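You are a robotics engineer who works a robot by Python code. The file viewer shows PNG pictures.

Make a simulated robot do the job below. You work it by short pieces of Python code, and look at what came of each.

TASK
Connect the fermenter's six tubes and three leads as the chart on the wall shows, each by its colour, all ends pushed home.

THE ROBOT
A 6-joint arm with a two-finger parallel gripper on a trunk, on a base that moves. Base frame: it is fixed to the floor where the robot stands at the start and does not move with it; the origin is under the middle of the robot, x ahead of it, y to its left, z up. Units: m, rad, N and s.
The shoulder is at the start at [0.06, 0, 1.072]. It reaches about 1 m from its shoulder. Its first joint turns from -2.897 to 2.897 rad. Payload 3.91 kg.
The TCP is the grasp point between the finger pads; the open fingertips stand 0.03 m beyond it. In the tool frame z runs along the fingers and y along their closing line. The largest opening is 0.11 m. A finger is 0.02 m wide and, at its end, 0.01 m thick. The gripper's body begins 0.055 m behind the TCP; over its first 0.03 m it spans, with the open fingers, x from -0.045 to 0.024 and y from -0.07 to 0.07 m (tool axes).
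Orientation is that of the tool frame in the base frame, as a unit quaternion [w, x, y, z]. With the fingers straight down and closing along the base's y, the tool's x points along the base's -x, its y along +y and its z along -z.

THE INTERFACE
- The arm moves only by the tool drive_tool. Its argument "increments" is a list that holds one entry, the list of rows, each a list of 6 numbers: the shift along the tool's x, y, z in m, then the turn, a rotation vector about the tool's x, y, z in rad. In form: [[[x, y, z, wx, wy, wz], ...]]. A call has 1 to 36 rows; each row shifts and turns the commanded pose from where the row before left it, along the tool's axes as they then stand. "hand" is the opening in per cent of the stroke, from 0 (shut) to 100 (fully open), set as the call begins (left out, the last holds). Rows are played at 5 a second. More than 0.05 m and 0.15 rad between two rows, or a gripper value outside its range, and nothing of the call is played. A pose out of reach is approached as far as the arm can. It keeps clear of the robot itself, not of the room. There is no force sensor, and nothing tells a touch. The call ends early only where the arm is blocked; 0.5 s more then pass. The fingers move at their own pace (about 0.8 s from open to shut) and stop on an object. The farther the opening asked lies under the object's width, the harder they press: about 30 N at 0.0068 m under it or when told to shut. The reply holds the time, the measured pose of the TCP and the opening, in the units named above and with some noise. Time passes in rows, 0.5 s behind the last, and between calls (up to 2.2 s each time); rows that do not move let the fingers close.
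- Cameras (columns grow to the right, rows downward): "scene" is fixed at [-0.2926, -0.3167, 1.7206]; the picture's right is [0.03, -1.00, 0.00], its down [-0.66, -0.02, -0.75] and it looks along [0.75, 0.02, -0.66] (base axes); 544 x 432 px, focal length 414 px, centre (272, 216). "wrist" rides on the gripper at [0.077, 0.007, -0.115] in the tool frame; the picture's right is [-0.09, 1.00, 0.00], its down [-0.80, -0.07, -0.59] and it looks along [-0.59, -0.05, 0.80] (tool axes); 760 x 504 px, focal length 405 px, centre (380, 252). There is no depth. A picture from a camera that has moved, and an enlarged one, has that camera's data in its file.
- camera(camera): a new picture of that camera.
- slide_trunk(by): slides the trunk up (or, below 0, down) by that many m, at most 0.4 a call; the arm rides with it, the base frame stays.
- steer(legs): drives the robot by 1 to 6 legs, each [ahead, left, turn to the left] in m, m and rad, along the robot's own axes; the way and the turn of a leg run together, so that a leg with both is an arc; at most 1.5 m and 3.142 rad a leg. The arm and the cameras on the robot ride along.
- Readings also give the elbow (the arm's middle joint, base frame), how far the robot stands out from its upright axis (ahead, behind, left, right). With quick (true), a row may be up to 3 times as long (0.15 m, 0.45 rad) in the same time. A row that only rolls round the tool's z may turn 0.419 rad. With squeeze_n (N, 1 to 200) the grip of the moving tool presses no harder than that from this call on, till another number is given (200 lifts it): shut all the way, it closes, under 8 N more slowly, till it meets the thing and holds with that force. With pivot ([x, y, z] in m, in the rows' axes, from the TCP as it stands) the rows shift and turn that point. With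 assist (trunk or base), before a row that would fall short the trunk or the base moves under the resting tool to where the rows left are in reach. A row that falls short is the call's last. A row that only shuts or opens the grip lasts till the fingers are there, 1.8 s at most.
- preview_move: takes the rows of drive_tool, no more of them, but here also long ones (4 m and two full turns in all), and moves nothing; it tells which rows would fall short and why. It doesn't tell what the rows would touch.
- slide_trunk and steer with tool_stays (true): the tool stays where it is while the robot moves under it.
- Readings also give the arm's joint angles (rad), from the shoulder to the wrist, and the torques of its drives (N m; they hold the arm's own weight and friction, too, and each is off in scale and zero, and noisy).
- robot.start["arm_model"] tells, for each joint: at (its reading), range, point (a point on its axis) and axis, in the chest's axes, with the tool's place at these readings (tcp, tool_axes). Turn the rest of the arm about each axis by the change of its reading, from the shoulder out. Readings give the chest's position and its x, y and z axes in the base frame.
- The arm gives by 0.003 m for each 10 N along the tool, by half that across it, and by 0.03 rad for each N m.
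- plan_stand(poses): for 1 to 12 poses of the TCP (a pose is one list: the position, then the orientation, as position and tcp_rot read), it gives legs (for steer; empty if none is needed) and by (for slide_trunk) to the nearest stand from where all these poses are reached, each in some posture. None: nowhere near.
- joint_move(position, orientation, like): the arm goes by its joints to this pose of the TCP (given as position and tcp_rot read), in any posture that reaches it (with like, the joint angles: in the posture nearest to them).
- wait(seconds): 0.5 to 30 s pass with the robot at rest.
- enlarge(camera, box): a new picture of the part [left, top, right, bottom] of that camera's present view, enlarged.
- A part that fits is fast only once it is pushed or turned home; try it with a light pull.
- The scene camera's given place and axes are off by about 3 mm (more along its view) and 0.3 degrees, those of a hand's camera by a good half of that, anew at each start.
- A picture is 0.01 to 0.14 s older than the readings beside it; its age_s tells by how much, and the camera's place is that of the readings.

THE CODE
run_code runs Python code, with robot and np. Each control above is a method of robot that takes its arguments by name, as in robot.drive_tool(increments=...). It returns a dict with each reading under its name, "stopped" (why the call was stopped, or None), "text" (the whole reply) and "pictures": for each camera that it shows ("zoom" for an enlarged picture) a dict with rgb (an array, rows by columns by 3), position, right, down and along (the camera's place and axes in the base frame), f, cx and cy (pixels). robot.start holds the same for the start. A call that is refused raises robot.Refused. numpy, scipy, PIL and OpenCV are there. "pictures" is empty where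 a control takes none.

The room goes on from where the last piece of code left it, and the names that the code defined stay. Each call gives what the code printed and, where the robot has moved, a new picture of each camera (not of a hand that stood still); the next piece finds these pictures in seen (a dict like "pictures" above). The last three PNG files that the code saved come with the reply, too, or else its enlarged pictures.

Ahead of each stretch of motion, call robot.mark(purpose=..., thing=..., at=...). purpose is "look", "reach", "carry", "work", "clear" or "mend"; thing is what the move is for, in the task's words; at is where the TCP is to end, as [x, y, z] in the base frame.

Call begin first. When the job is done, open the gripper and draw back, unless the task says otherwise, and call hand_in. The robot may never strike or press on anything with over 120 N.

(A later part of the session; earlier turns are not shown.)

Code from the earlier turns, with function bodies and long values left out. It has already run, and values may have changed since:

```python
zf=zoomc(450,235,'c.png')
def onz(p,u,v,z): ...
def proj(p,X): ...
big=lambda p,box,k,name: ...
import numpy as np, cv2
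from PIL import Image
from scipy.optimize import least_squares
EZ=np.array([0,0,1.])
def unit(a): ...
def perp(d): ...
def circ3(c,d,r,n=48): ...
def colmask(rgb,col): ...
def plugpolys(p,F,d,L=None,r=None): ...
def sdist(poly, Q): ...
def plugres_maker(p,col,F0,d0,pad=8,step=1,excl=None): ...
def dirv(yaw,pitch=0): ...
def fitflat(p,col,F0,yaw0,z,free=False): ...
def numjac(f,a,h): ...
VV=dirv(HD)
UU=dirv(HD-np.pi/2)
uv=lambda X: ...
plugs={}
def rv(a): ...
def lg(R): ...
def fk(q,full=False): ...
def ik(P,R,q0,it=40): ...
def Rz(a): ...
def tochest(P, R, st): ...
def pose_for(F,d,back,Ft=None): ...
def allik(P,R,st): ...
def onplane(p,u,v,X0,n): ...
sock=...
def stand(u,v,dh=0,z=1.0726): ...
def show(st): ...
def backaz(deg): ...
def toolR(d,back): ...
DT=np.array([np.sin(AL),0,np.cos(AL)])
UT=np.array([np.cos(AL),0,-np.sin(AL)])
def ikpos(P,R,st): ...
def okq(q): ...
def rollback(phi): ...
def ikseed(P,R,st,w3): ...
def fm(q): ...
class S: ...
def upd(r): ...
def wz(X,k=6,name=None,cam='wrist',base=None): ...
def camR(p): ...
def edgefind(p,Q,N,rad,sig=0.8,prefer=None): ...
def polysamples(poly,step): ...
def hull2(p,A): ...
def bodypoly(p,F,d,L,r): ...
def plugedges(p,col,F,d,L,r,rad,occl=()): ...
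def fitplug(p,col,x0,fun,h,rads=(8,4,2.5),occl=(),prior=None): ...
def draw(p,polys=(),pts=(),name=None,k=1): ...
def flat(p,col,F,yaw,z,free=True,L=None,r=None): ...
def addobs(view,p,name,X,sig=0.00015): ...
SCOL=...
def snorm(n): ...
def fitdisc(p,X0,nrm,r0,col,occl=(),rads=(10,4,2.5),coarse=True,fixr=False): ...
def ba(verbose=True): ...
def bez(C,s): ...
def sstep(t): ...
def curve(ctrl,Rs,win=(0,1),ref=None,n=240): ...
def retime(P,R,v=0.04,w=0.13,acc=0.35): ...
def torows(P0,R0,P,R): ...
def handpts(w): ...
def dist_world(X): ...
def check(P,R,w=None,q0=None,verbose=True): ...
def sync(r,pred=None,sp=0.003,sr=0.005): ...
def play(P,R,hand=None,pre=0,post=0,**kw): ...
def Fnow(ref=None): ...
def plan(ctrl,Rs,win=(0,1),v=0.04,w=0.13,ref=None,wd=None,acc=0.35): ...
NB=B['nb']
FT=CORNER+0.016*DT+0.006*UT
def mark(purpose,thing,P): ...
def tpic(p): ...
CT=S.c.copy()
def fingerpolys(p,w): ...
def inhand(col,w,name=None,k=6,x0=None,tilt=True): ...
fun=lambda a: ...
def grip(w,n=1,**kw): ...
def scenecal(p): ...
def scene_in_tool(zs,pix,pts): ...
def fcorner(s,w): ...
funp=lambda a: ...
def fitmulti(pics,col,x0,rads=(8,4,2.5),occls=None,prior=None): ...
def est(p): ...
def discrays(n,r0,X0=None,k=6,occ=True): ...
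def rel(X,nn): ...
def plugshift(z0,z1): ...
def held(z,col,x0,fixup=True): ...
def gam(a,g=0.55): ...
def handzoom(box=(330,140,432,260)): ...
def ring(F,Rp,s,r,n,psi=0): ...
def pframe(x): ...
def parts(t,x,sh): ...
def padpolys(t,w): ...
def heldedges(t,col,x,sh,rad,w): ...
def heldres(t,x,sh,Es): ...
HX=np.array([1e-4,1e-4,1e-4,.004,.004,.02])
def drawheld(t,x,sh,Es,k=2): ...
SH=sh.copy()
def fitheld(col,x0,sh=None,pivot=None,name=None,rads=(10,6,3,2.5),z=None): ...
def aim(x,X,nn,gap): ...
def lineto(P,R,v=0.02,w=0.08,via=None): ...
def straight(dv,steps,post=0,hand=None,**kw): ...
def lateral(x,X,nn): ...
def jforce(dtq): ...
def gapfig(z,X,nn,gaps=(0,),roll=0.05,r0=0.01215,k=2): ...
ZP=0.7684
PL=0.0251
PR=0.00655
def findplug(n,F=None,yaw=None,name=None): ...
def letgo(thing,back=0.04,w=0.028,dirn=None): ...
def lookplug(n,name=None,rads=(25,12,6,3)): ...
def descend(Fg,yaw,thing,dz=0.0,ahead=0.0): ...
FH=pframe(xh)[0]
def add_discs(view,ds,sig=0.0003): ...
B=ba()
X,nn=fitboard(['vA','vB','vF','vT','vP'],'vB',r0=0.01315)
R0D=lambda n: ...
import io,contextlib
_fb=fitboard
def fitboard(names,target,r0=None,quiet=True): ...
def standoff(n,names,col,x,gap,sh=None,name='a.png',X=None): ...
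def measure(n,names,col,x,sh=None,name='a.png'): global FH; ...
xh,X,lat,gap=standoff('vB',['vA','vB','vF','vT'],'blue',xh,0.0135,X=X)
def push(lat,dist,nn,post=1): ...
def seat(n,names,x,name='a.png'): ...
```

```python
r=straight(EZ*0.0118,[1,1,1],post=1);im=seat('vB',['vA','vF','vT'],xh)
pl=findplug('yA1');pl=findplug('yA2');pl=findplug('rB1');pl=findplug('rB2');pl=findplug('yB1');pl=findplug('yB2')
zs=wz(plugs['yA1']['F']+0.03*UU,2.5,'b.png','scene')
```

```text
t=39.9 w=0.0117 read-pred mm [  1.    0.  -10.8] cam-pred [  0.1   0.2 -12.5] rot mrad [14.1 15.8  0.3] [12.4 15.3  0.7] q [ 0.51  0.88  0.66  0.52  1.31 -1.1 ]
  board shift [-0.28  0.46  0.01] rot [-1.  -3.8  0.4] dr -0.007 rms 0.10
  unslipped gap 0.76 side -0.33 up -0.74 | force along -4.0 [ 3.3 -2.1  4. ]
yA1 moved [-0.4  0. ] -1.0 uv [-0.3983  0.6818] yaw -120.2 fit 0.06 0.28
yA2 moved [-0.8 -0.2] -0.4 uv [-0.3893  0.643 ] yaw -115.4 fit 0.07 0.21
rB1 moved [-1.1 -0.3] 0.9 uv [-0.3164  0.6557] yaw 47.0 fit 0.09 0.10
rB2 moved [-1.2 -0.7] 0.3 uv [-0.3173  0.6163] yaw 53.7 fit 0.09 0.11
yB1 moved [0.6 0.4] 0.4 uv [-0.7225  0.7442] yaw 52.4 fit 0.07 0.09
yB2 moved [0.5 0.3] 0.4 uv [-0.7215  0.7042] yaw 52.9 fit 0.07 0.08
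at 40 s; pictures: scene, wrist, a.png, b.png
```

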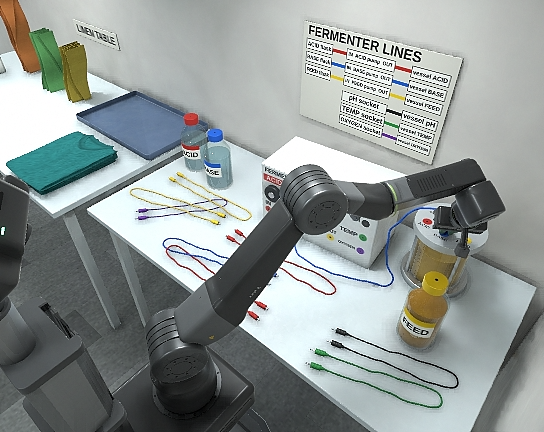

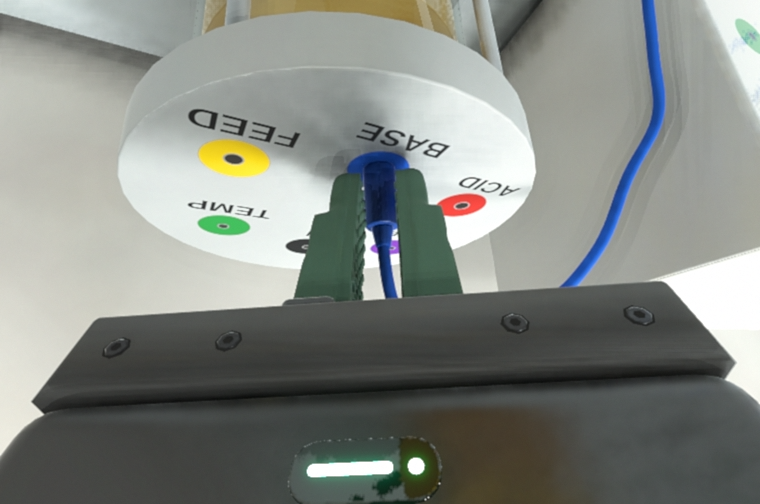

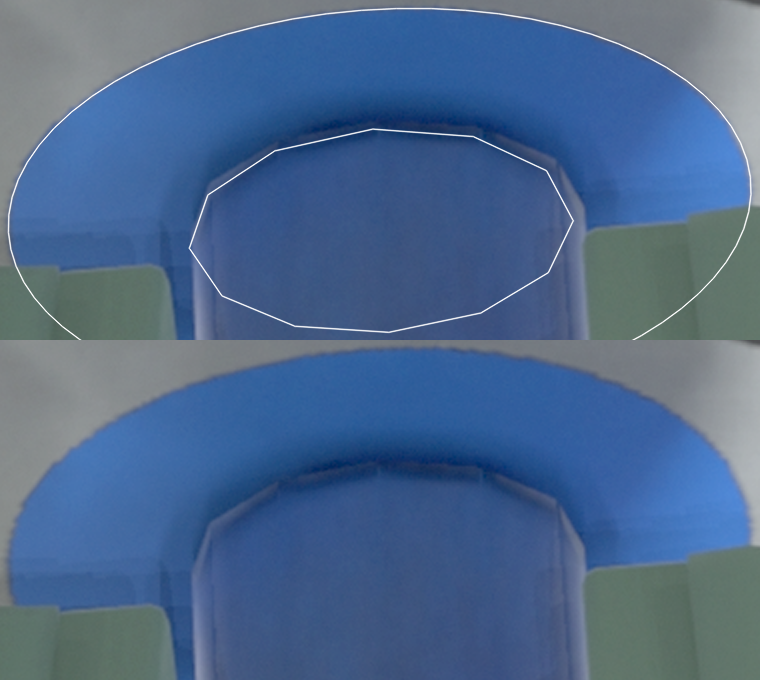

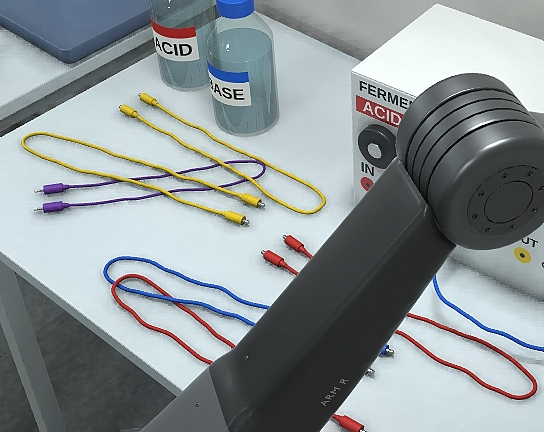

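```python
r=letgo('blue tube',0.05)
pl=plugs['yA1'];Rg=toolR(dirv(pl['yaw']),EZ);Fg=pl['F']+0.035*EZ;F0=Fnow();zt=S.R[:,2]
def T(u,v,z): return u*UU+v*VV+z*EZ
pp=plan([F0-0.07*zt,T(0.15,0.62,1.13),T(-0.3,0.55,1.0),Fg+0.08*EZ,Fg],[Rg],(0.12,0.9),v=0.045)
```

```text
t=41.5 w=0.0279 read-pred mm [0.4 0.2 1.6] cam-pred [-0.   1.8  1.4] rot mrad [-7.4 -7.4 -2.5] [-8.3 -7.3 -1.3] q [ 0.55  0.83  0.65  0.53  1.38 -1.1 ]
rows 23 q end [-0.97  1.27  0.74 -0.63  1.87 -0.7 ] margins [1.89 0.79 0.63 2.23 0.12 1.87] min|J6| 1.27 max step 0.13
  near: {'table': (35, 22, 'fing'), 'fB': (44, 22, 'body')}
at 41 s; pictures: scene, wrist
```

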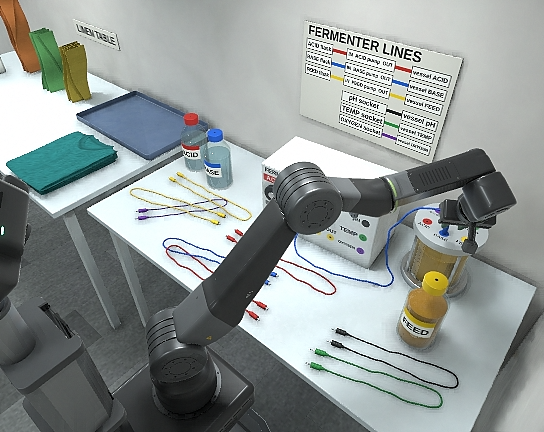

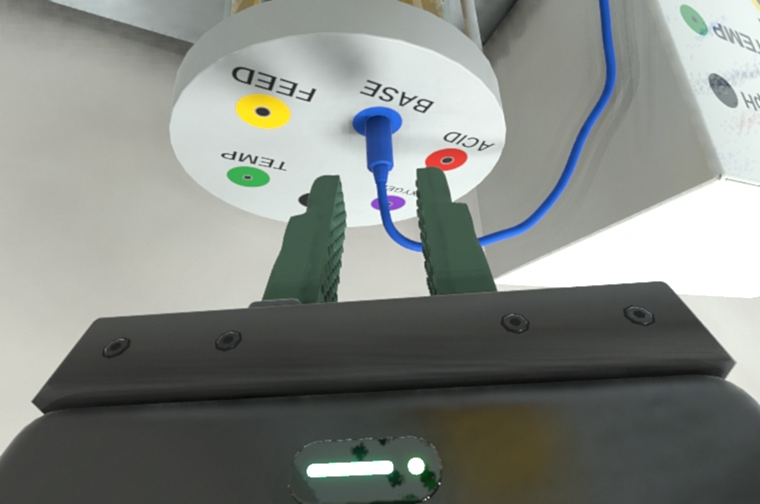

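```python
mark('reach','yellow tube',pl['F']-Rg@FT);r=play(*pp)
Fg,yg=lookplug('yA1','a.png')
```

```text
t=47.2 w=0.0279 read-pred mm [ 4.7 -3.2 -0.3] cam-pred [ 3.5 -4.  -0.2] rot mrad [-6.2  1.9 -4.9] [-6.7  2.5 -6.6] q [-0.96  1.28  0.73 -0.63  1.87 -0.71]
yA1 wrist-scene [ 2.1 -0.7] 3.3 fit 0.62 n 223 L,r [24.95  6.65]
at 47 s; pictures: scene, wrist, a.png
```

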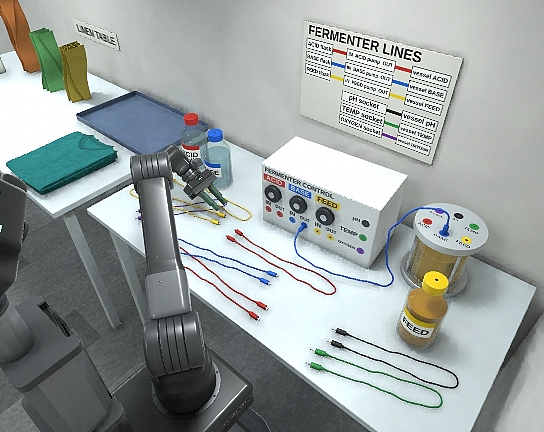

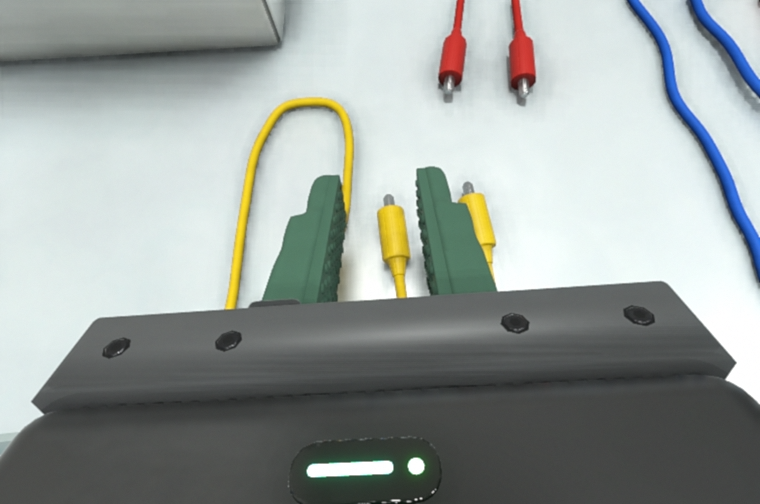

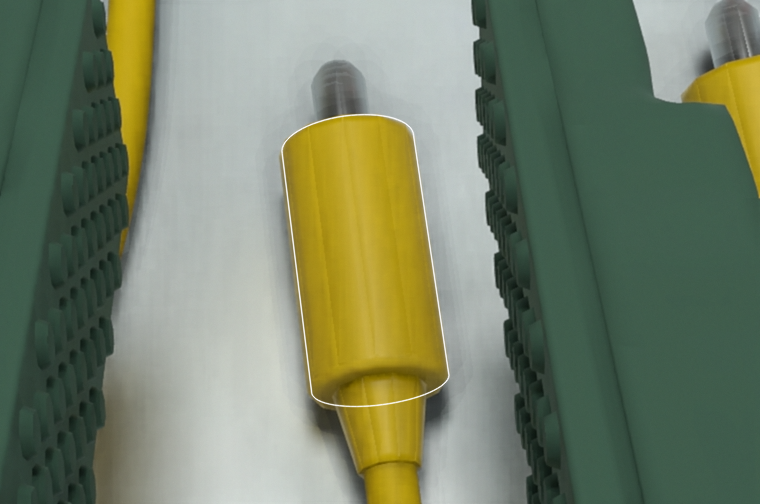

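```python
def take(n,Fg,yaw,thing,sh=None,dz=0.0,ahead=0.0):
    col=plugs[n]['col'];descend(Fg,yaw,thing,dz,ahead)
    x0=fitheld(col,np.zeros(6),sh,z=S.zpre,rads=(16,10,6,3,2.5));ima=S.him
    if abs(x0[0])>0.004 or abs(x0[1])>0.005 or abs(x0[2])>0.003:
        Image.fromarray(ima).save('a.png');print('NOT GRIPPED: check');return None
    grip(0);xg=fitheld(col,x0*[1,0,1,0,1,1],sh);Image.fromarray(np.hstack([ima,S.him])).save('a.png');return xg
xg=take('yA1',Fg,(yg+plugs['yA1']['yaw'])/2,'yellow tube')
Rb=toolR(NB,rollback(30));Fb=sock['fI']-0.055*NB;F0=Fnow()
pp=plan([F0+0.12*EZ,T(-0.25,0.62,0.95),Fb-0.08*NB+0.07*EZ,Fb-0.03*NB+0.01*EZ,Fb],[Rb],(0.1,0.88),v=0.035)
```

```text
rows 4 q end [-0.97  1.31  0.76 -0.63  1.81 -0.68] margins [1.89 0.75 0.7  2.23 0.14 2.3 ] min|J6| 1.81 max step 0.04
  near: {'table': (0, 3, 'fing'), 'fB': (40, 0, 'body')}
  t=48.3 w=0.0279 read-pred mm [-0.6  0.4 -0.8] cam-pred [-0.6 -0.3 -0. ] rot mrad [-0.1 -0.4  5.6] [ 0.5 -1.2  4.2] q [-0.97  1.31  0.78 -0.64  1.79 -0.68]
  down at [ 0.783  -0.1161  0.7682] tq [ -0.53 -29.48  -7.59  -1.13   0.7    0.11]
  held: ahead -0.61 side -0.34 up 1.22 yaw -24 pitch -40 roll -9 | tip up 0.84 pivot up 2.06 res 0.43
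  t=49.0 w=0.0120 read-pred mm [-0.2  0.6 -0.6] cam-pred [-0.1 -0.2  0.1] rot mrad [0.5 2.4 2.4] [0.4 0.4 2.2] q [-0.97  1.31  0.77 -0.64  1.8  -0.68]
  held: ahead -0.26 side -0.16 up 1.07 yaw -8 pitch -46 roll -8 | tip up 0.63 pivot up 2.04 res 0.38
rows 18 q end [-0.05  0.69  2.15 -2.76  0.76 -0.74] margins [1.89 0.77 0.41 0.1  0.18 2.08] min|J6| 0.76 max step 0.29
  near: {'table': (12, 0, 'fing'), 'pumps': (49, 17, 'fing'), 'fB': (46, 0, 'body')}
at 49 s; pictures: scene, wrist, a.png
```

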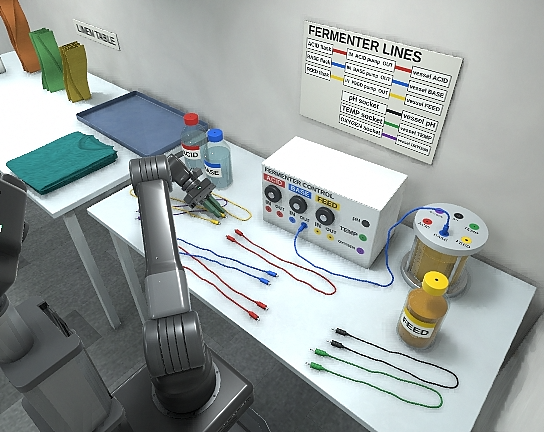

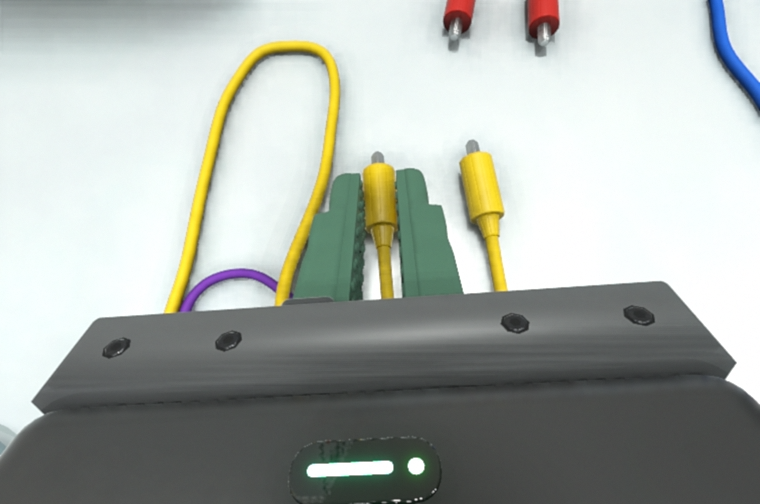

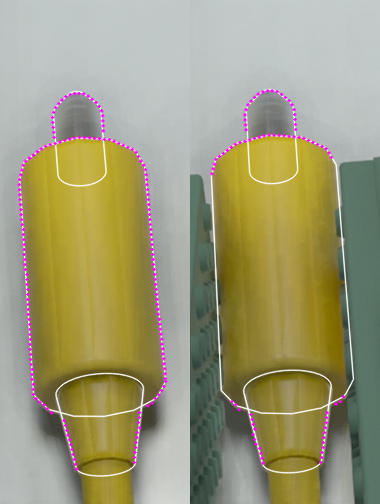

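```python
def fitheld(col,x0,sh=None,pivot='auto',name=None,rads=(10,6,3,2.5),z=None):
    sh=SH if sh is None else sh;z=z or handzoom((318,128,442,258));t=tpic(z);x=np.r_[np.array(x0,float)[:6],0.];S.zh=z
    if pivot=='auto':pivot=S.piv
    H=np.r_[HX,0.05]
    for rad in rads:
        Es=heldedges(t,col,x,sh,rad,S.w);n=sum(len(e) for e in Es);isb=np.concatenate([np.full(len(e),float(i<2)) for i,e in enumerate(Es)])
        def g(a):
            pri=[a[3]/(0.01 if S.w<0.016 else 0.2),(a[4]-x0[4])/0.08,a[6]/0.4]
            if pivot is not None: pri+=[((a[2]-0.021*a[4])-pivot)/0.0006]
            e=heldres(t,a,sh,Es)-a[6]*isb;e=np.sign(e)*np.sqrt(2*0.25*(np.sqrt(1+(e/0.5)**2)-1))
            return np.r_[e/0.3*np.sqrt(16/n),pri]
        s=least_squares(g,x,x_scale=H*10,jac=lambda a:numjac(g,a,H),max_nfev=25);x=s.x
    print('  held: ahead %.2f side %.2f up %.2f yaw %.0f pitch %.0f roll %.0f | tip up %.2f pivot up %.2f bias %.2f res %.2f'%(*(x[:6]*1000),(x[2]+sh[8]*x[4])*1000,(x[2]-0.021*x[4])*1000,x[6],np.median(np.abs(heldres(t,x,sh,Es)))))
    S.him=drawheld(t,x,sh,Es,1)
    if name:Image.fromarray(drawheld(t,x,sh,Es)).save(name)
    return x[:6]
def take(n,Fg,yaw,thing,sh=None,dz=0.0,ahead=0.0):
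    col=plugs[n]['col'];descend(Fg,yaw,thing,dz,ahead);S.piv=ZP-S.Fpre[2]
    x0=fitheld(col,np.zeros(6),sh,z=S.zpre,rads=(16,10,6,3,2.5));ima=S.him
    if abs(x0[0])>0.004 or abs(x0[1])>0.005 or abs(x0[2])>0.003:
        Image.fromarray(ima).save('a.png');print('NOT GRIPPED: check');return None
    grip(0);S.piv+=0.0003;xg=fitheld(col,x0*[1,0,1,0,1,1],sh);Image.fromarray(np.hstack([ima,S.him])).save('a.png');return xg
S.piv=0.0005
xg=fitheld('yellow',xg*[1,1,0,1,0,1])
Rb=toolR(NB,rollback(32));Fb=sock['fI']-0.045*NB
pp=plan([F0+0.12*EZ,T(-0.25,0.62,0.95),Fb-0.07*NB+0.07*EZ,Fb-0.02*NB+0.01*EZ,Fb],[Rb],(0.1,0.92),v=0.033,w=0.11)
mark('carry','yellow tube',sock['fI']-Rb@FT);r=play(*pp)
xh,X,lat,gap=measure('fI',['bI','fI','fO','OX'],'yellow',fitheld('yellow',xg))
```

```text
held: ahead -0.19 side -0.17 up 1.07 yaw -10 pitch -41 roll 4 | tip up 0.68 pivot up 1.93 bias -0.39 res 0.48
rows 20 q end [-0.07  0.7   2.12 -2.72  0.77 -0.8 ] margins [1.89 0.77 0.46 0.14 0.18 2.07] min|J6| 0.77 max step 0.23
  near: {'table': (11, 0, 'fing'), 'unit': (50, 19, 'fing'), 'pumps': (40, 19, 'fing'), 'fB': (46, 0, 'body')}
  t=54.2 w=0.0120 read-pred mm [ 0.1  0.8 -1.8] cam-pred [-0.9  3.1 -2.4] rot mrad [ 4.  -8.  -0.4] [ 3.7 -6.6 -2.1] q [-0.07  0.71  2.13 -2.72  0.78 -0.78]
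  held: ahead -0.15 side 0.22 up 1.40 yaw 5 pitch -36 roll -104 | tip up 1.06 pivot up 2.16 bias 0.55 res 0.56
  held: ahead -0.16 side 0.22 up 1.42 yaw 5 pitch -37 roll -99 | tip up 1.07 pivot up 2.20 bias 0.52 res 0.54
  board shift [-0.77  0.42 -0.19] rot [-2.8  2.6 -6.5] dr -0.052 rms 0.22
  tip off: side 1.89 up -0.38  gap 45.61  tilt 35 mrad tq [ -0.55 -16.47  -3.27   0.32   0.92   0.1 ]
at 54 s; pictures: scene, wrist, a.png
```

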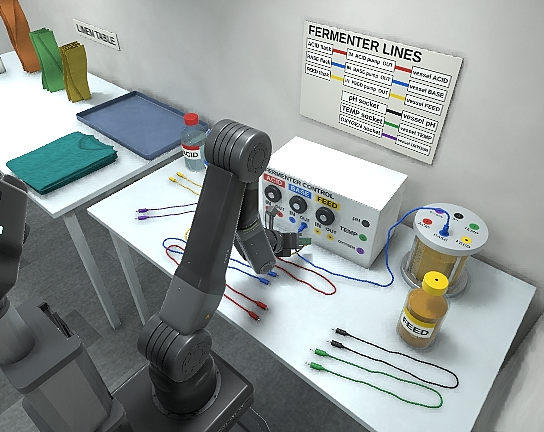

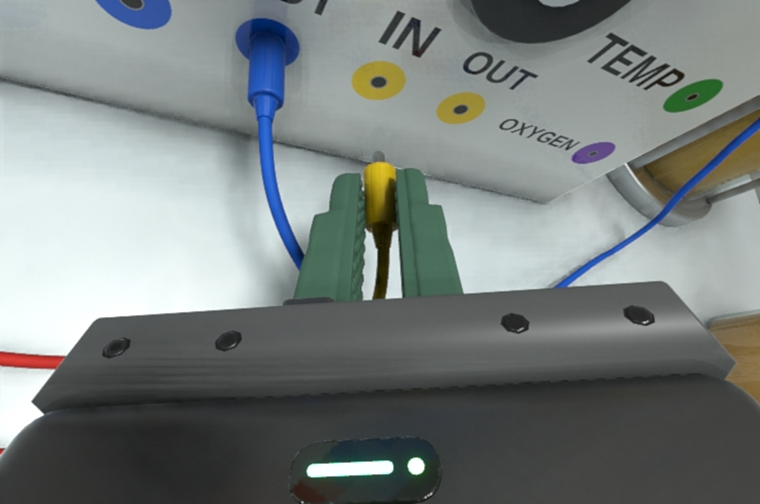

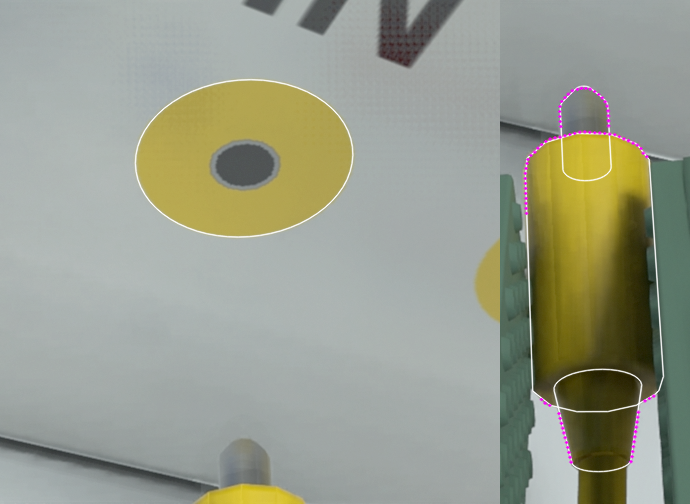

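```python
t=tpic(S.zh);best=[]
for ro in np.arange(-0.25,0.26,0.085):
    x=fitheld('yellow',np.r_[xh[:5],ro],z=S.zh,rads=(4,2.5));best.append(x)
Es=heldedges(t,'yellow',best[3],SH,2.5,S.w)
im=drawheld(t,best[3],SH,Es,3);im0=draw(dict(rgb=gam(t['rgb'],0.7)),k=3);u=int(proj(t,FT)[0]*3)+30
Image.fromarray(np.vstack([np.hstack([im[220:560],im0[220:560,u-285:u+285]]),np.hstack([im[1080:1460],im0[1080:1460,u-285:u+285]])])).save('a.png')
```

```text
held: ahead -0.16 side 0.22 up 1.42 yaw 5 pitch -37 roll -100 | tip up 1.07 pivot up 2.19 bias 0.52 res 0.54
  held: ahead -0.18 side 0.22 up 1.44 yaw 5 pitch -38 roll -97 | tip up 1.09 pivot up 2.23 bias 0.50 res 0.53
  held: ahead -0.16 side 0.22 up 1.43 yaw 5 pitch -36 roll -99 | tip up 1.08 pivot up 2.19 bias 0.52 res 0.54
  held: ahead -0.17 side 0.22 up 1.44 yaw 5 pitch -37 roll -105 | tip up 1.08 pivot up 2.21 bias 0.52 res 0.54
  held: ahead -0.18 side 0.21 up 1.45 yaw 5 pitch -37 roll -105 | tip up 1.10 pivot up 2.23 bias 0.52 res 0.53
  held: ahead -0.03 side 0.23 up 1.21 yaw 5 pitch -34 roll 177 | tip up 0.89 pivot up 1.93 bias 0.54 res 0.64
at 54 s; pictures: a.png
```

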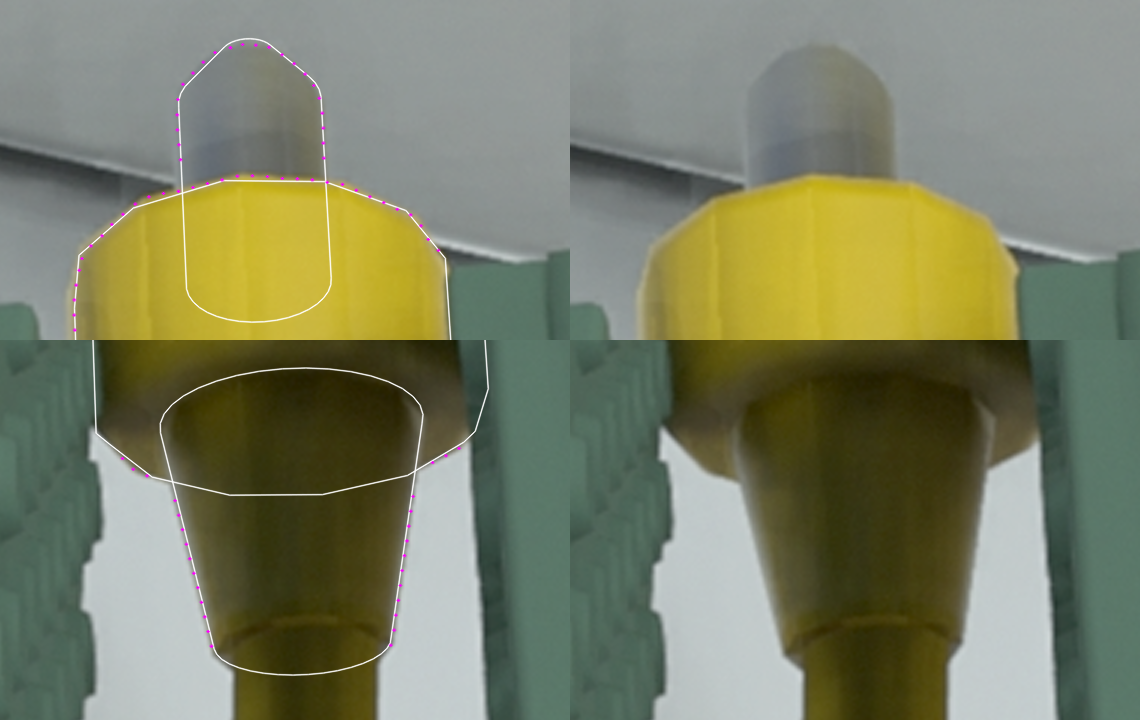

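```python
def alongray(x,du,pitch=None):
    x=x.copy();F=pframe(x)[0];r_=F-CT;x[2]+=du;x[0]+=du*(r_@DT)/(r_@UT)
    if pitch is not None:x[4]=pitch
    return x
xh=alongray(xh,-0.0005,-0.02);xh[1]=0.0001;xh[3]=0
xm,X,lat,gap=standoff('fI',['bI','fI','fO','OX'],'yellow',xh,0.0135,X=X)
lat2,gap2=lateral(xh,X,NB);lt=S.R.T@lat2;print(lt[1]*1000,lt@UT*1000,gap2)
```

```text
rows 4 q end [-0.07  0.74  2.04 -2.73  0.74 -0.8 ] margins [2.79 1.32 0.54 0.12 1.23 2.2 ] min|J6| 0.74 max step 0.03
  near: {'table': (36, 2, 'body'), 'unit': (19, 3, 'fing'), 'pumps': (26, 3, 'fing')}
  t=55.6 w=0.0120 read-pred mm [ 1.  -0.6  0.5] cam-pred [1.  0.2 1.2] rot mrad [1.2 3.8 0.8] [0.9 3.5 1.4] q [-0.06  0.74  2.04 -2.73  0.73 -0.8 ]
  held: ahead -0.17 side 0.19 up 1.49 yaw 2 pitch -34 roll -47 | tip up 1.17 pivot up 2.21 bias 0.09 res 0.41
  board shift [-0.34  0.47  0.13] rot [-2.6  0.9 -6.4] dr -0.057 rms 0.22
  tip off: side -0.21 up -0.48  gap 13.63  tilt 15 mrad tq [ -0.13 -17.62  -3.91   0.36   1.02   0.13]
-0.090496637117257 -0.047648927518610204 0.013331656314689584
at 56 s; pictures: scene, wrist, a.png
```

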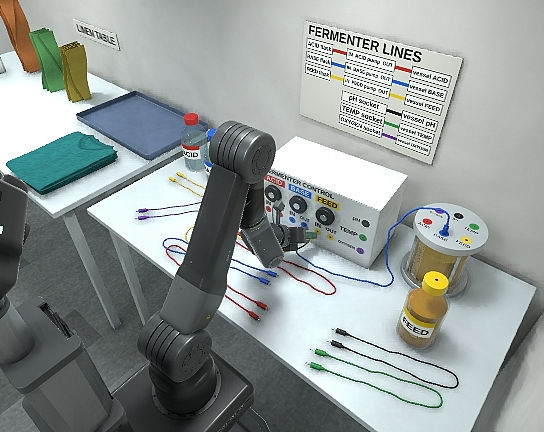

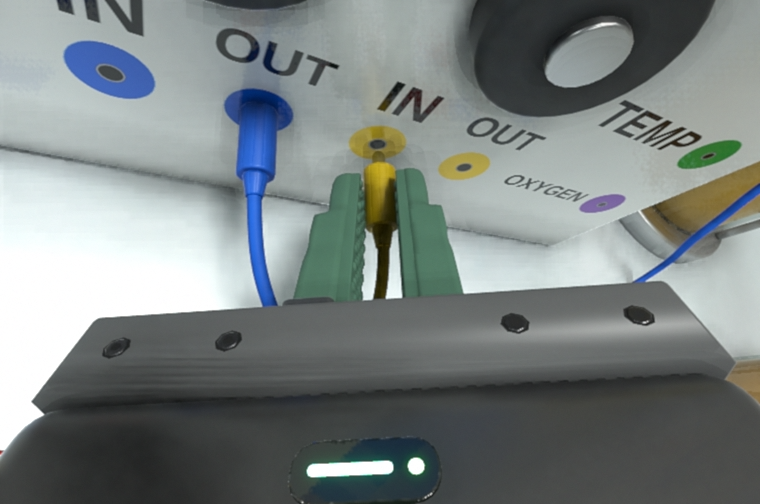

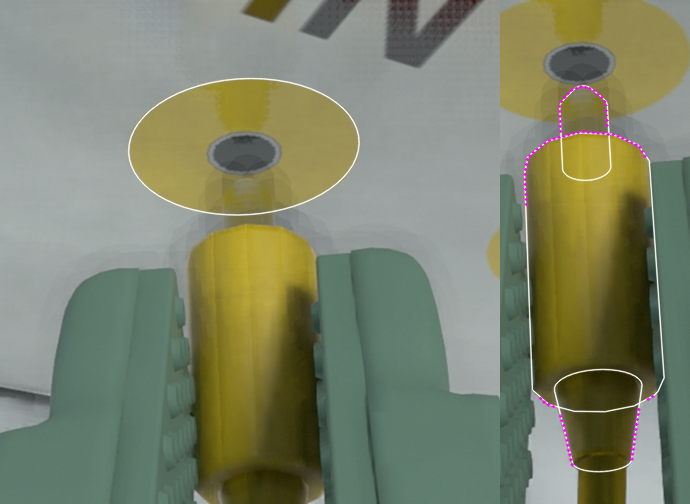

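```python
mark('work','yellow tube',S.P+NB*gap)
r=push(lat2,gap2+0.0085,NB);im=seat('fI',['bI','fO','OX'],xh)
```

```text
t=57.2 w=0.0119 read-pred mm [-8.   4.7  0.4] cam-pred [-7.3  4.9  0.9] rot mrad [10.  11.7 -2. ] [ 9.3 12.  -7.1] q [-0.07  0.75  2.   -2.69  0.69 -0.84]
  board shift [-0.79  0.61  0.3 ] rot [-1.7  2.9 -4.2] dr -0.048 rms 0.22
  unslipped gap 0.36 side -0.17 up 0.15 | force along 17.7 [14.9 -9.5 -0.7]
at 57 s; pictures: scene, wrist, a.png
```

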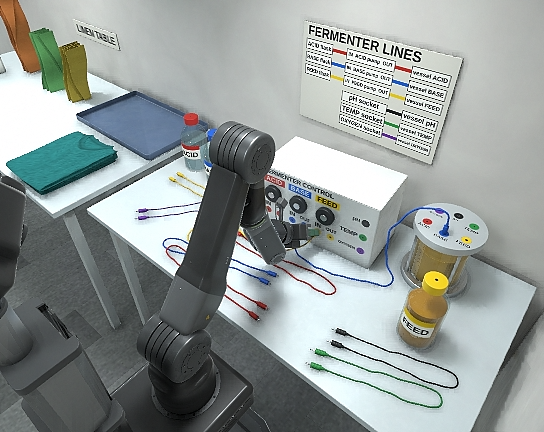

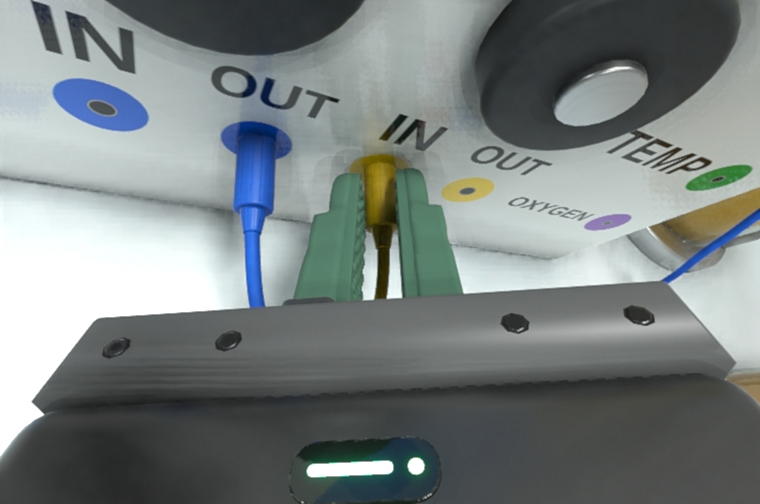

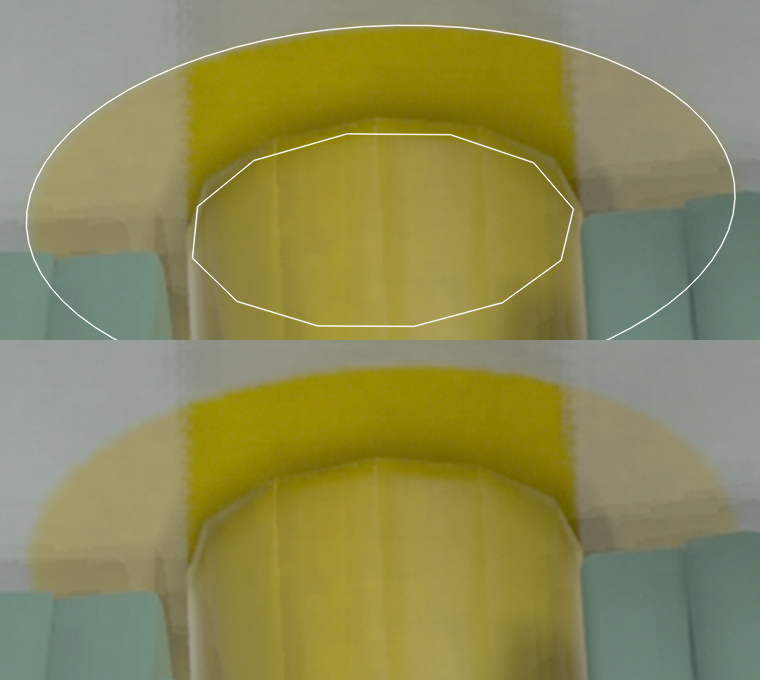

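```python
def pulltest(n,names,x,d=0.012,name='a.png'):
    nn=snorm(n);P0=S.P.copy();straight(-nn*d,[1,1,1],post=1);mv=(P0-S.P)@nn
    im=seat(n,names,x,name);return mv,im
mv,im=pulltest('fI',['bI','fO','OX'],xh);print('hand moved back',mv)
if mv<0.003:
    r=letgo('yellow tube')
    X,_=fitboard(['bI','fO','OX','TE'],'fI');ims=[]
    for n in('bO','fI'):
        Xn=X+sock[n]-sock['fI'];z=wz(Xn-0.006*NB,6,None,base=est(S.pic));ims.append(gapfig(z,Xn,NB,(0.0005,),0.04,k=2)[:,:])
    h=min(i.shape[0] for i in ims);Image.fromarray(np.hstack([i[:h] for i in ims])).save('b.png')
```

```text
t=58.1 w=0.0119 read-pred mm [10.  -7.1 -0.9] cam-pred [10.  -6.3 -0.8] rot mrad [ -8.3 -12.3   8.8] [ -8.9 -12.7   7.4] q [-0.06  0.75  2.01 -2.72  0.71 -0.81]
  board shift [-0.24  0.56  0.01] rot [-1.5  2.8 -4.1] dr -0.050 rms 0.22
  unslipped gap 0.47 side -0.21 up 0.20 | force along -6.5 [-5.9  2.8  0.9]
hand moved back -6.969536359491979e-05
  t=59.8 w=0.0281 read-pred mm [-2.6  0.7 -1.4] cam-pred [-2.1  0.7 -1.9] rot mrad [0.3 0.2 0.7] [-0.3  1.9 -1.1] q [-0.1   0.67  2.11 -2.69  0.74 -0.82]
  board shift [ 0.93 -1.18 -0.47] rot [-2.6  1.3 -5.3] dr -0.059 rms 0.26
at 60 s; pictures: scene, wrist, a.png, b.png
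```

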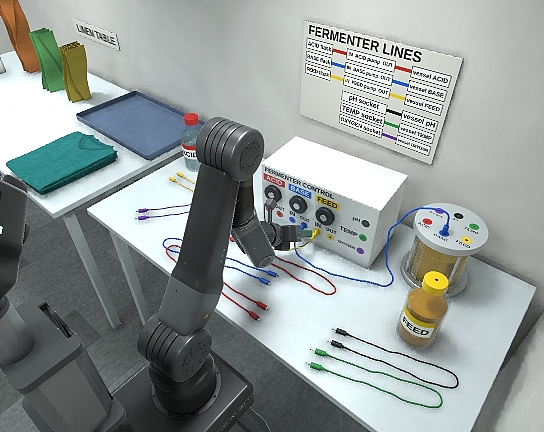

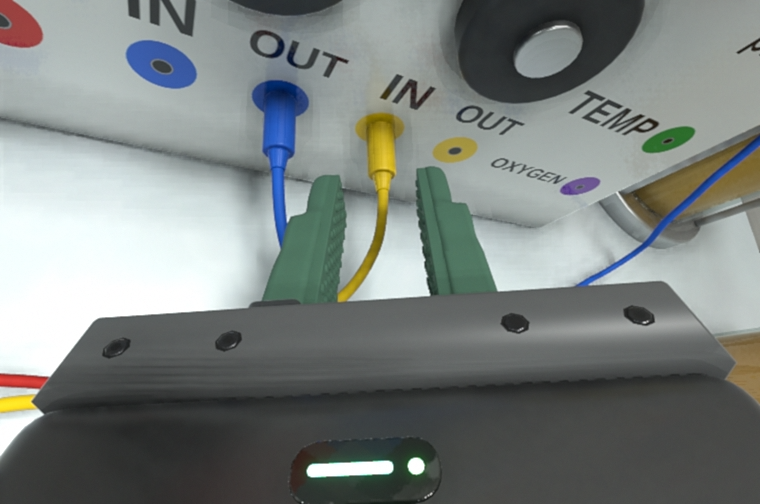

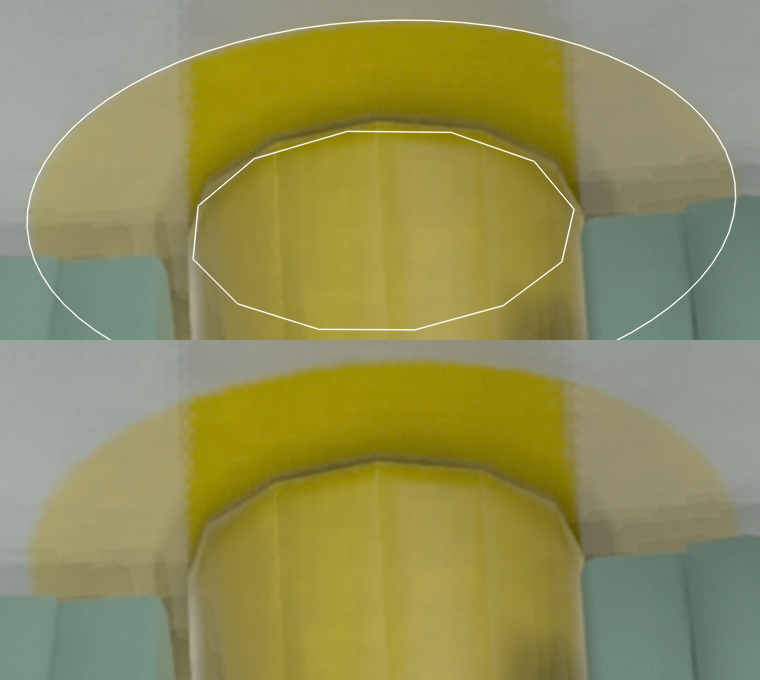

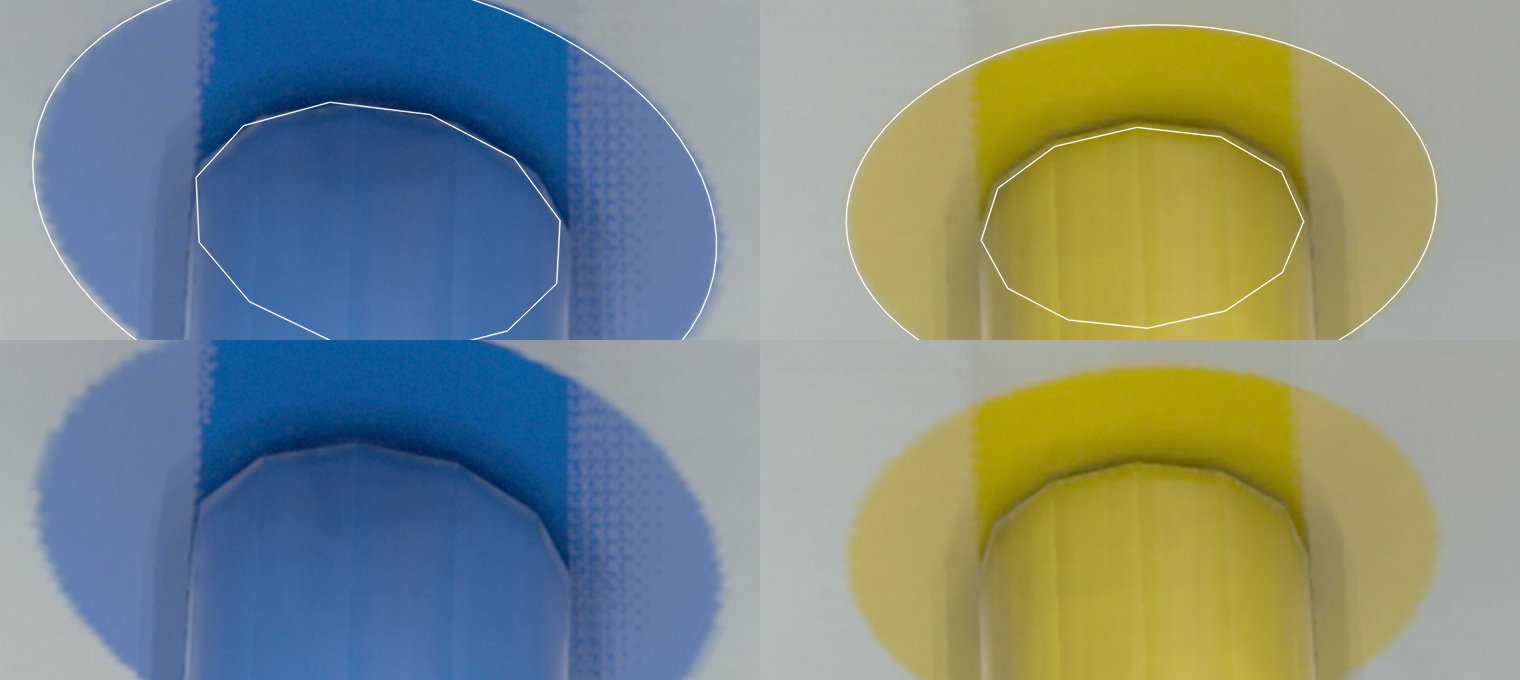

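```python
pl=plugs['yA2'];Rg=toolR(dirv(pl['yaw']),EZ);Fg=pl['F']+0.055*EZ-0.015*dirv(pl['yaw']);F0=Fnow();zt=S.R[:,2]
pp=plan([F0-0.06*zt+0.03*EZ,T(-0.22,0.62,0.96),Fg+0.09*EZ,Fg],[Rg],(0.05,0.9),v=0.04,w=0.12)
mark('reach','yellow tube',pl['F']-Rg@FT);r=play(*pp)
zs=wz(pl['F'],2.5,'a.png','scene')
```

```text
rows 17 q end [-1.04  1.16  0.92 -0.62  1.81 -0.67] margins [1.82 0.9  0.48 0.2  0.18 1.99] min|J6| 0.73 max step 0.29
  near: {'unit': (49, 0, 'fing'), 'pumps': (31, 0, 'fing')}
  t=64.2 w=0.0281 read-pred mm [-0.9  0.  -2.2] cam-pred [-0.5  0.6 -0.8] rot mrad [-7.6  2.8  1.1] [-9.  2. -3.] q [-1.04  1.16  0.93 -0.62  1.8  -0.66]
at 64 s; pictures: scene, wrist, a.png
```

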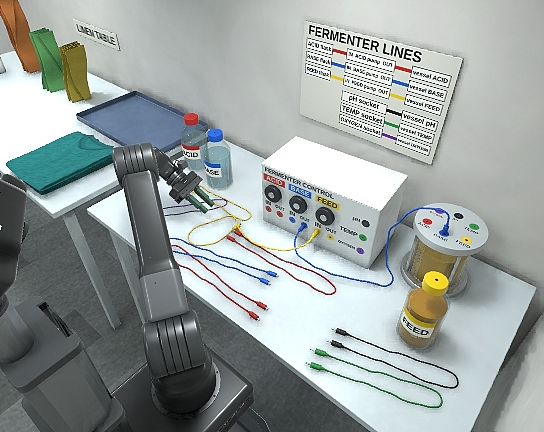

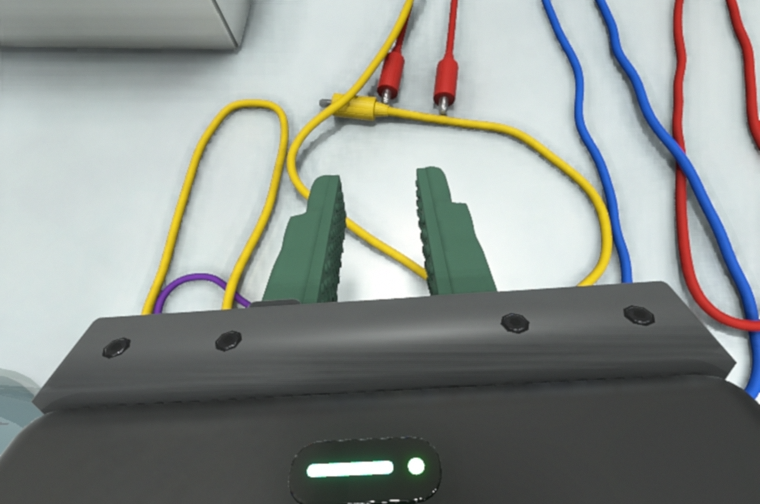

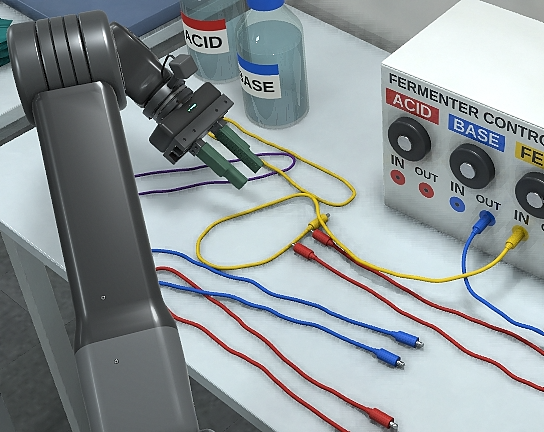

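```python
p=est(S.pic);Fa=onz(p,333,104,ZP);Fb_=onz(p,375,109,ZP);print(uv(Fa),np.degrees(np.arctan2(*(Fa-Fb_)[[1,0]])))
zq=wz(Fa-0.015*unit(Fa-Fb_),3.5,'a.png',base=p);zs=wz(Fa,6,None,'scene');big(zs,(170,130,400,310),4,'b.png')
```

```text
[-0.331   0.6849] -39.68468486613574
at 64 s; pictures: a.png, b.png
```

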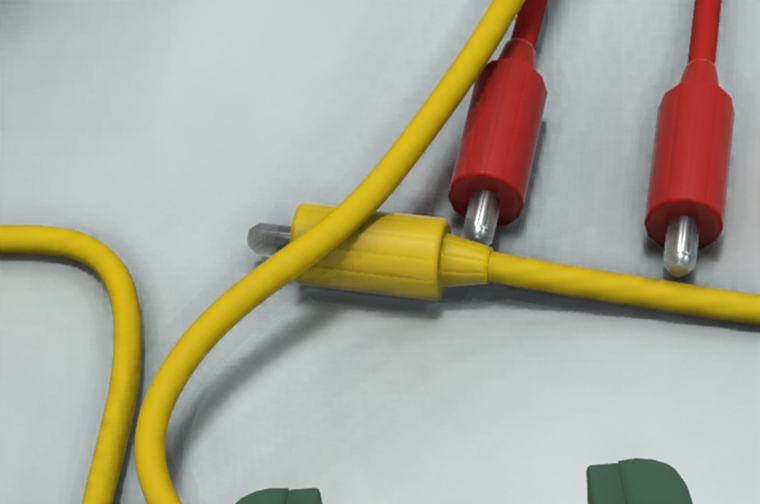

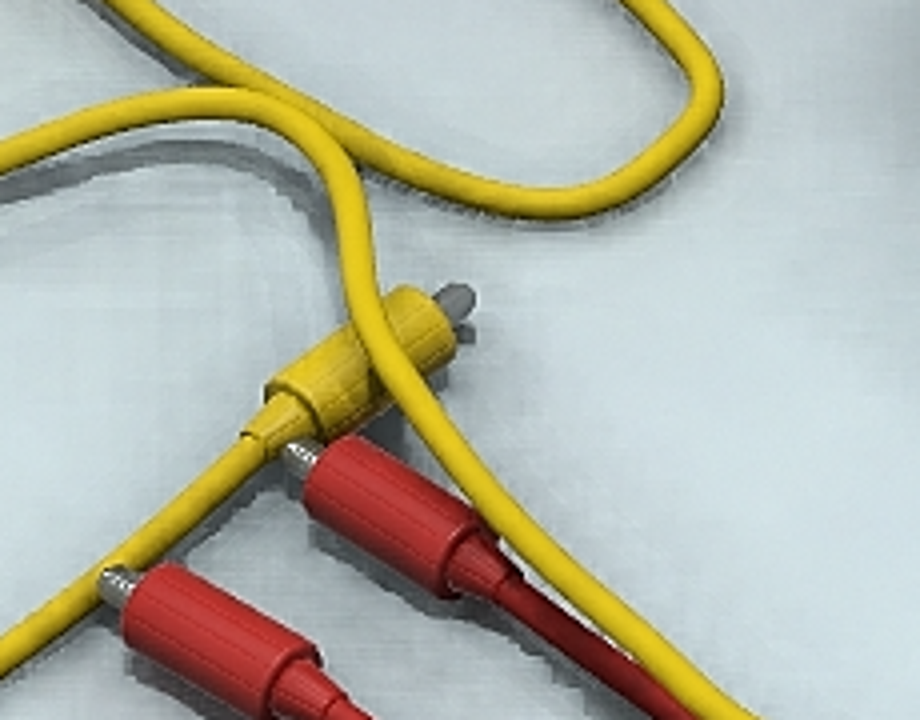

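```python
p=est(zq);oc=[cv2.convexHull(np.array([(225,285),(380,170),(405,205),(255,320)],np.float32))[:,0,:],cv2.convexHull(np.array([(455,150),(520,150),(500,250),(455,250)],np.float32))[:,0,:]]
fun=lambda a:(np.array([a[0],a[1],ZP]),dirv(a[2]),PL,PR)
Fa=onz(p,297,243,ZP);Fb_=onz(p,443,259,ZP)
x,e,E=fitplug(p,'yellow',[*Fa[:2],np.arctan2(*(Fa-Fb_)[[1,0]])],fun,[1e-4,1e-4,.005],(8,4,3),oc);print(uv(x),np.degrees(x[2]),e)
draw(p,[bodypoly(p,*fun(x))],E,'a.png')
pl=plugs['yA2'];pl['F']=fun(x)[0];pl['yaw']=x[2];d=dirv(x[2])
Rg=toolR(d,EZ);Fg=pl['F']-0.030*d+0.030*EZ;F0=Fnow()
pp=plan([F0+0.012*EZ+0.02*UU-0.02*VV,Fg+0.02*EZ-0.015*d,Fg],[Rg],(0,0.9),v=0.035,w=0.13,wd=0.021)
mark('reach','yellow tube',pl['F']-Rg@FT);r=play(*pp,hand=0.021)
zq=wz(pl['F']-0.012*d,3.5,'b.png',base=est(S.pic))
```

```text
[-0.3314  0.684 ] -39.41383424151639 0.327071751070676
rows 13 q end [-0.77  0.77  2.04 -2.13  0.75 -0.34] margins [1.77 0.92 0.61 0.73 0.24 2.29] min|J6| 0.75 max step 0.23
  near: {'table': (30, 12, 'fing')}
  t=67.2 w=0.0207 read-pred mm [ 0.2  0.8 -0.4] cam-pred [-0.2  0.8 -0.1] rot mrad [-0.1  1.3 -4.5] [ 1.2  2.3 -4.5] q [-0.78  0.77  2.04 -2.13  0.75 -0.34]
at 67 s; pictures: scene, wrist, a.png, b.png
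```

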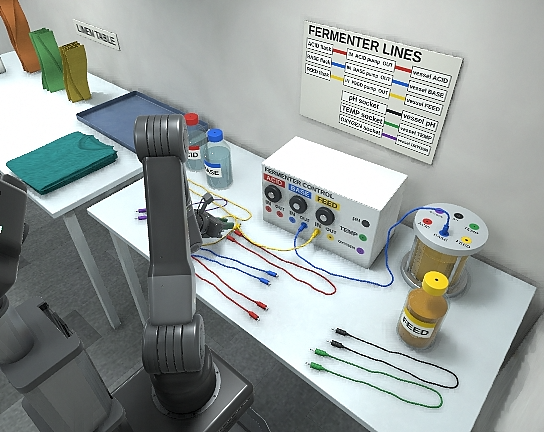

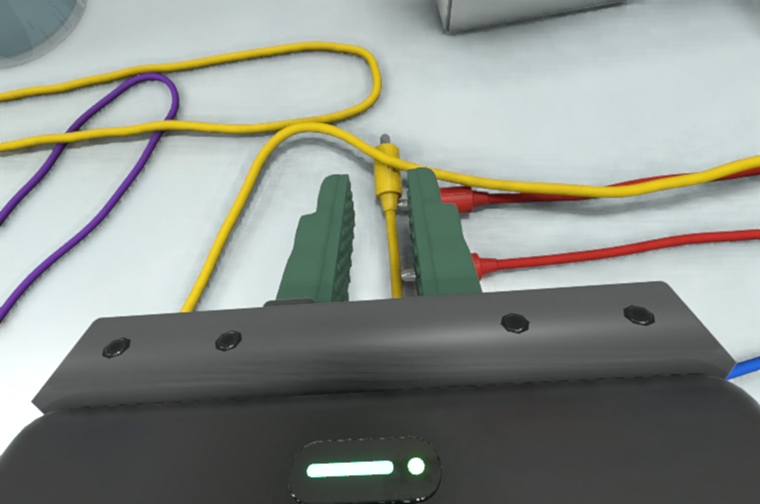

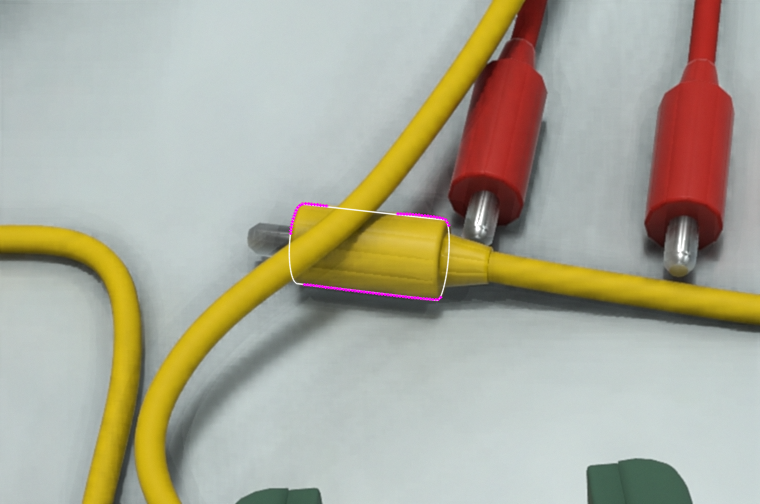

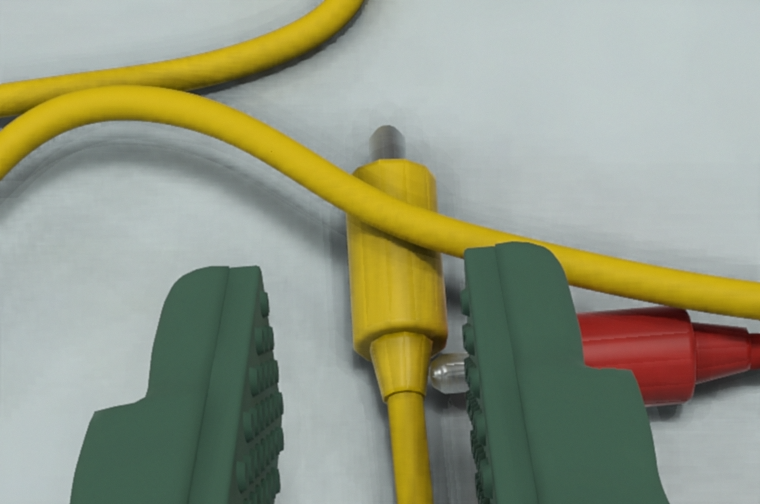

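```python
p=est(zq);oc=[cv2.convexHull(np.array([(300,135),(470,215),(470,275),(300,195)],np.float32))[:,0,:],cv2.convexHull(np.array([(425,345),(480,345),(480,400),(425,400)],np.float32))[:,0,:]]
x,e,E=fitplug(p,'yellow',[*pl['F'][:2],pl['yaw']],fun,[1e-4,1e-4,.005],(25,12,6,3),oc);print(uv(x),np.degrees(x[2]),e)
pl['F']=fun(x)[0];pl['yaw']=x[2];d=dirv(x[2]);lft=np.cross(EZ,d)
Rg=toolR(d,EZ);Fg=pl['F']+0.002*d+0.0015*lft
pp=plan([Fg-0.024*d+0.024*EZ,Fg-0.012*d+0.012*EZ,Fg],[Rg],(0,0.5),v=0.011)
mark('reach','yellow tube',Fg-Rg@FT);r=play(*pp);print(Fnow(),S.tq)
S.zpre=handzoom((318,128,442,258));S.Fpre=Fnow();Image.fromarray(S.zpre['rgb']).save('a.png');zs=wz(Fg,6,None,'scene');big(zs,(170,130,400,310),3,'b.png')
```

```text
[-0.3291  0.6826] -39.25898260233475 0.3034493811496759
rows 7 q end [-0.7   0.87  1.97 -2.24  0.75 -0.29] margins [2.09 1.19 0.61 0.63 1.25 2.67] min|J6| 0.75 max step 0.03
  near: {'table': (0, 6, 'fing')}
  t=69.1 w=0.0207 read-pred mm [-0.4  0.5 -0.7] cam-pred [ 0.5  0.4 -0.4] rot mrad [-2.5  3.1  2.6] [-1.2  2.3  2.9] q [-0.7   0.86  1.98 -2.24  0.75 -0.3 ]
[ 0.741  -0.1698  0.7681] [  0.62 -19.08  -2.89   0.05   0.64   0.09]
at 69 s; pictures: scene, wrist, a.png, b.png
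```

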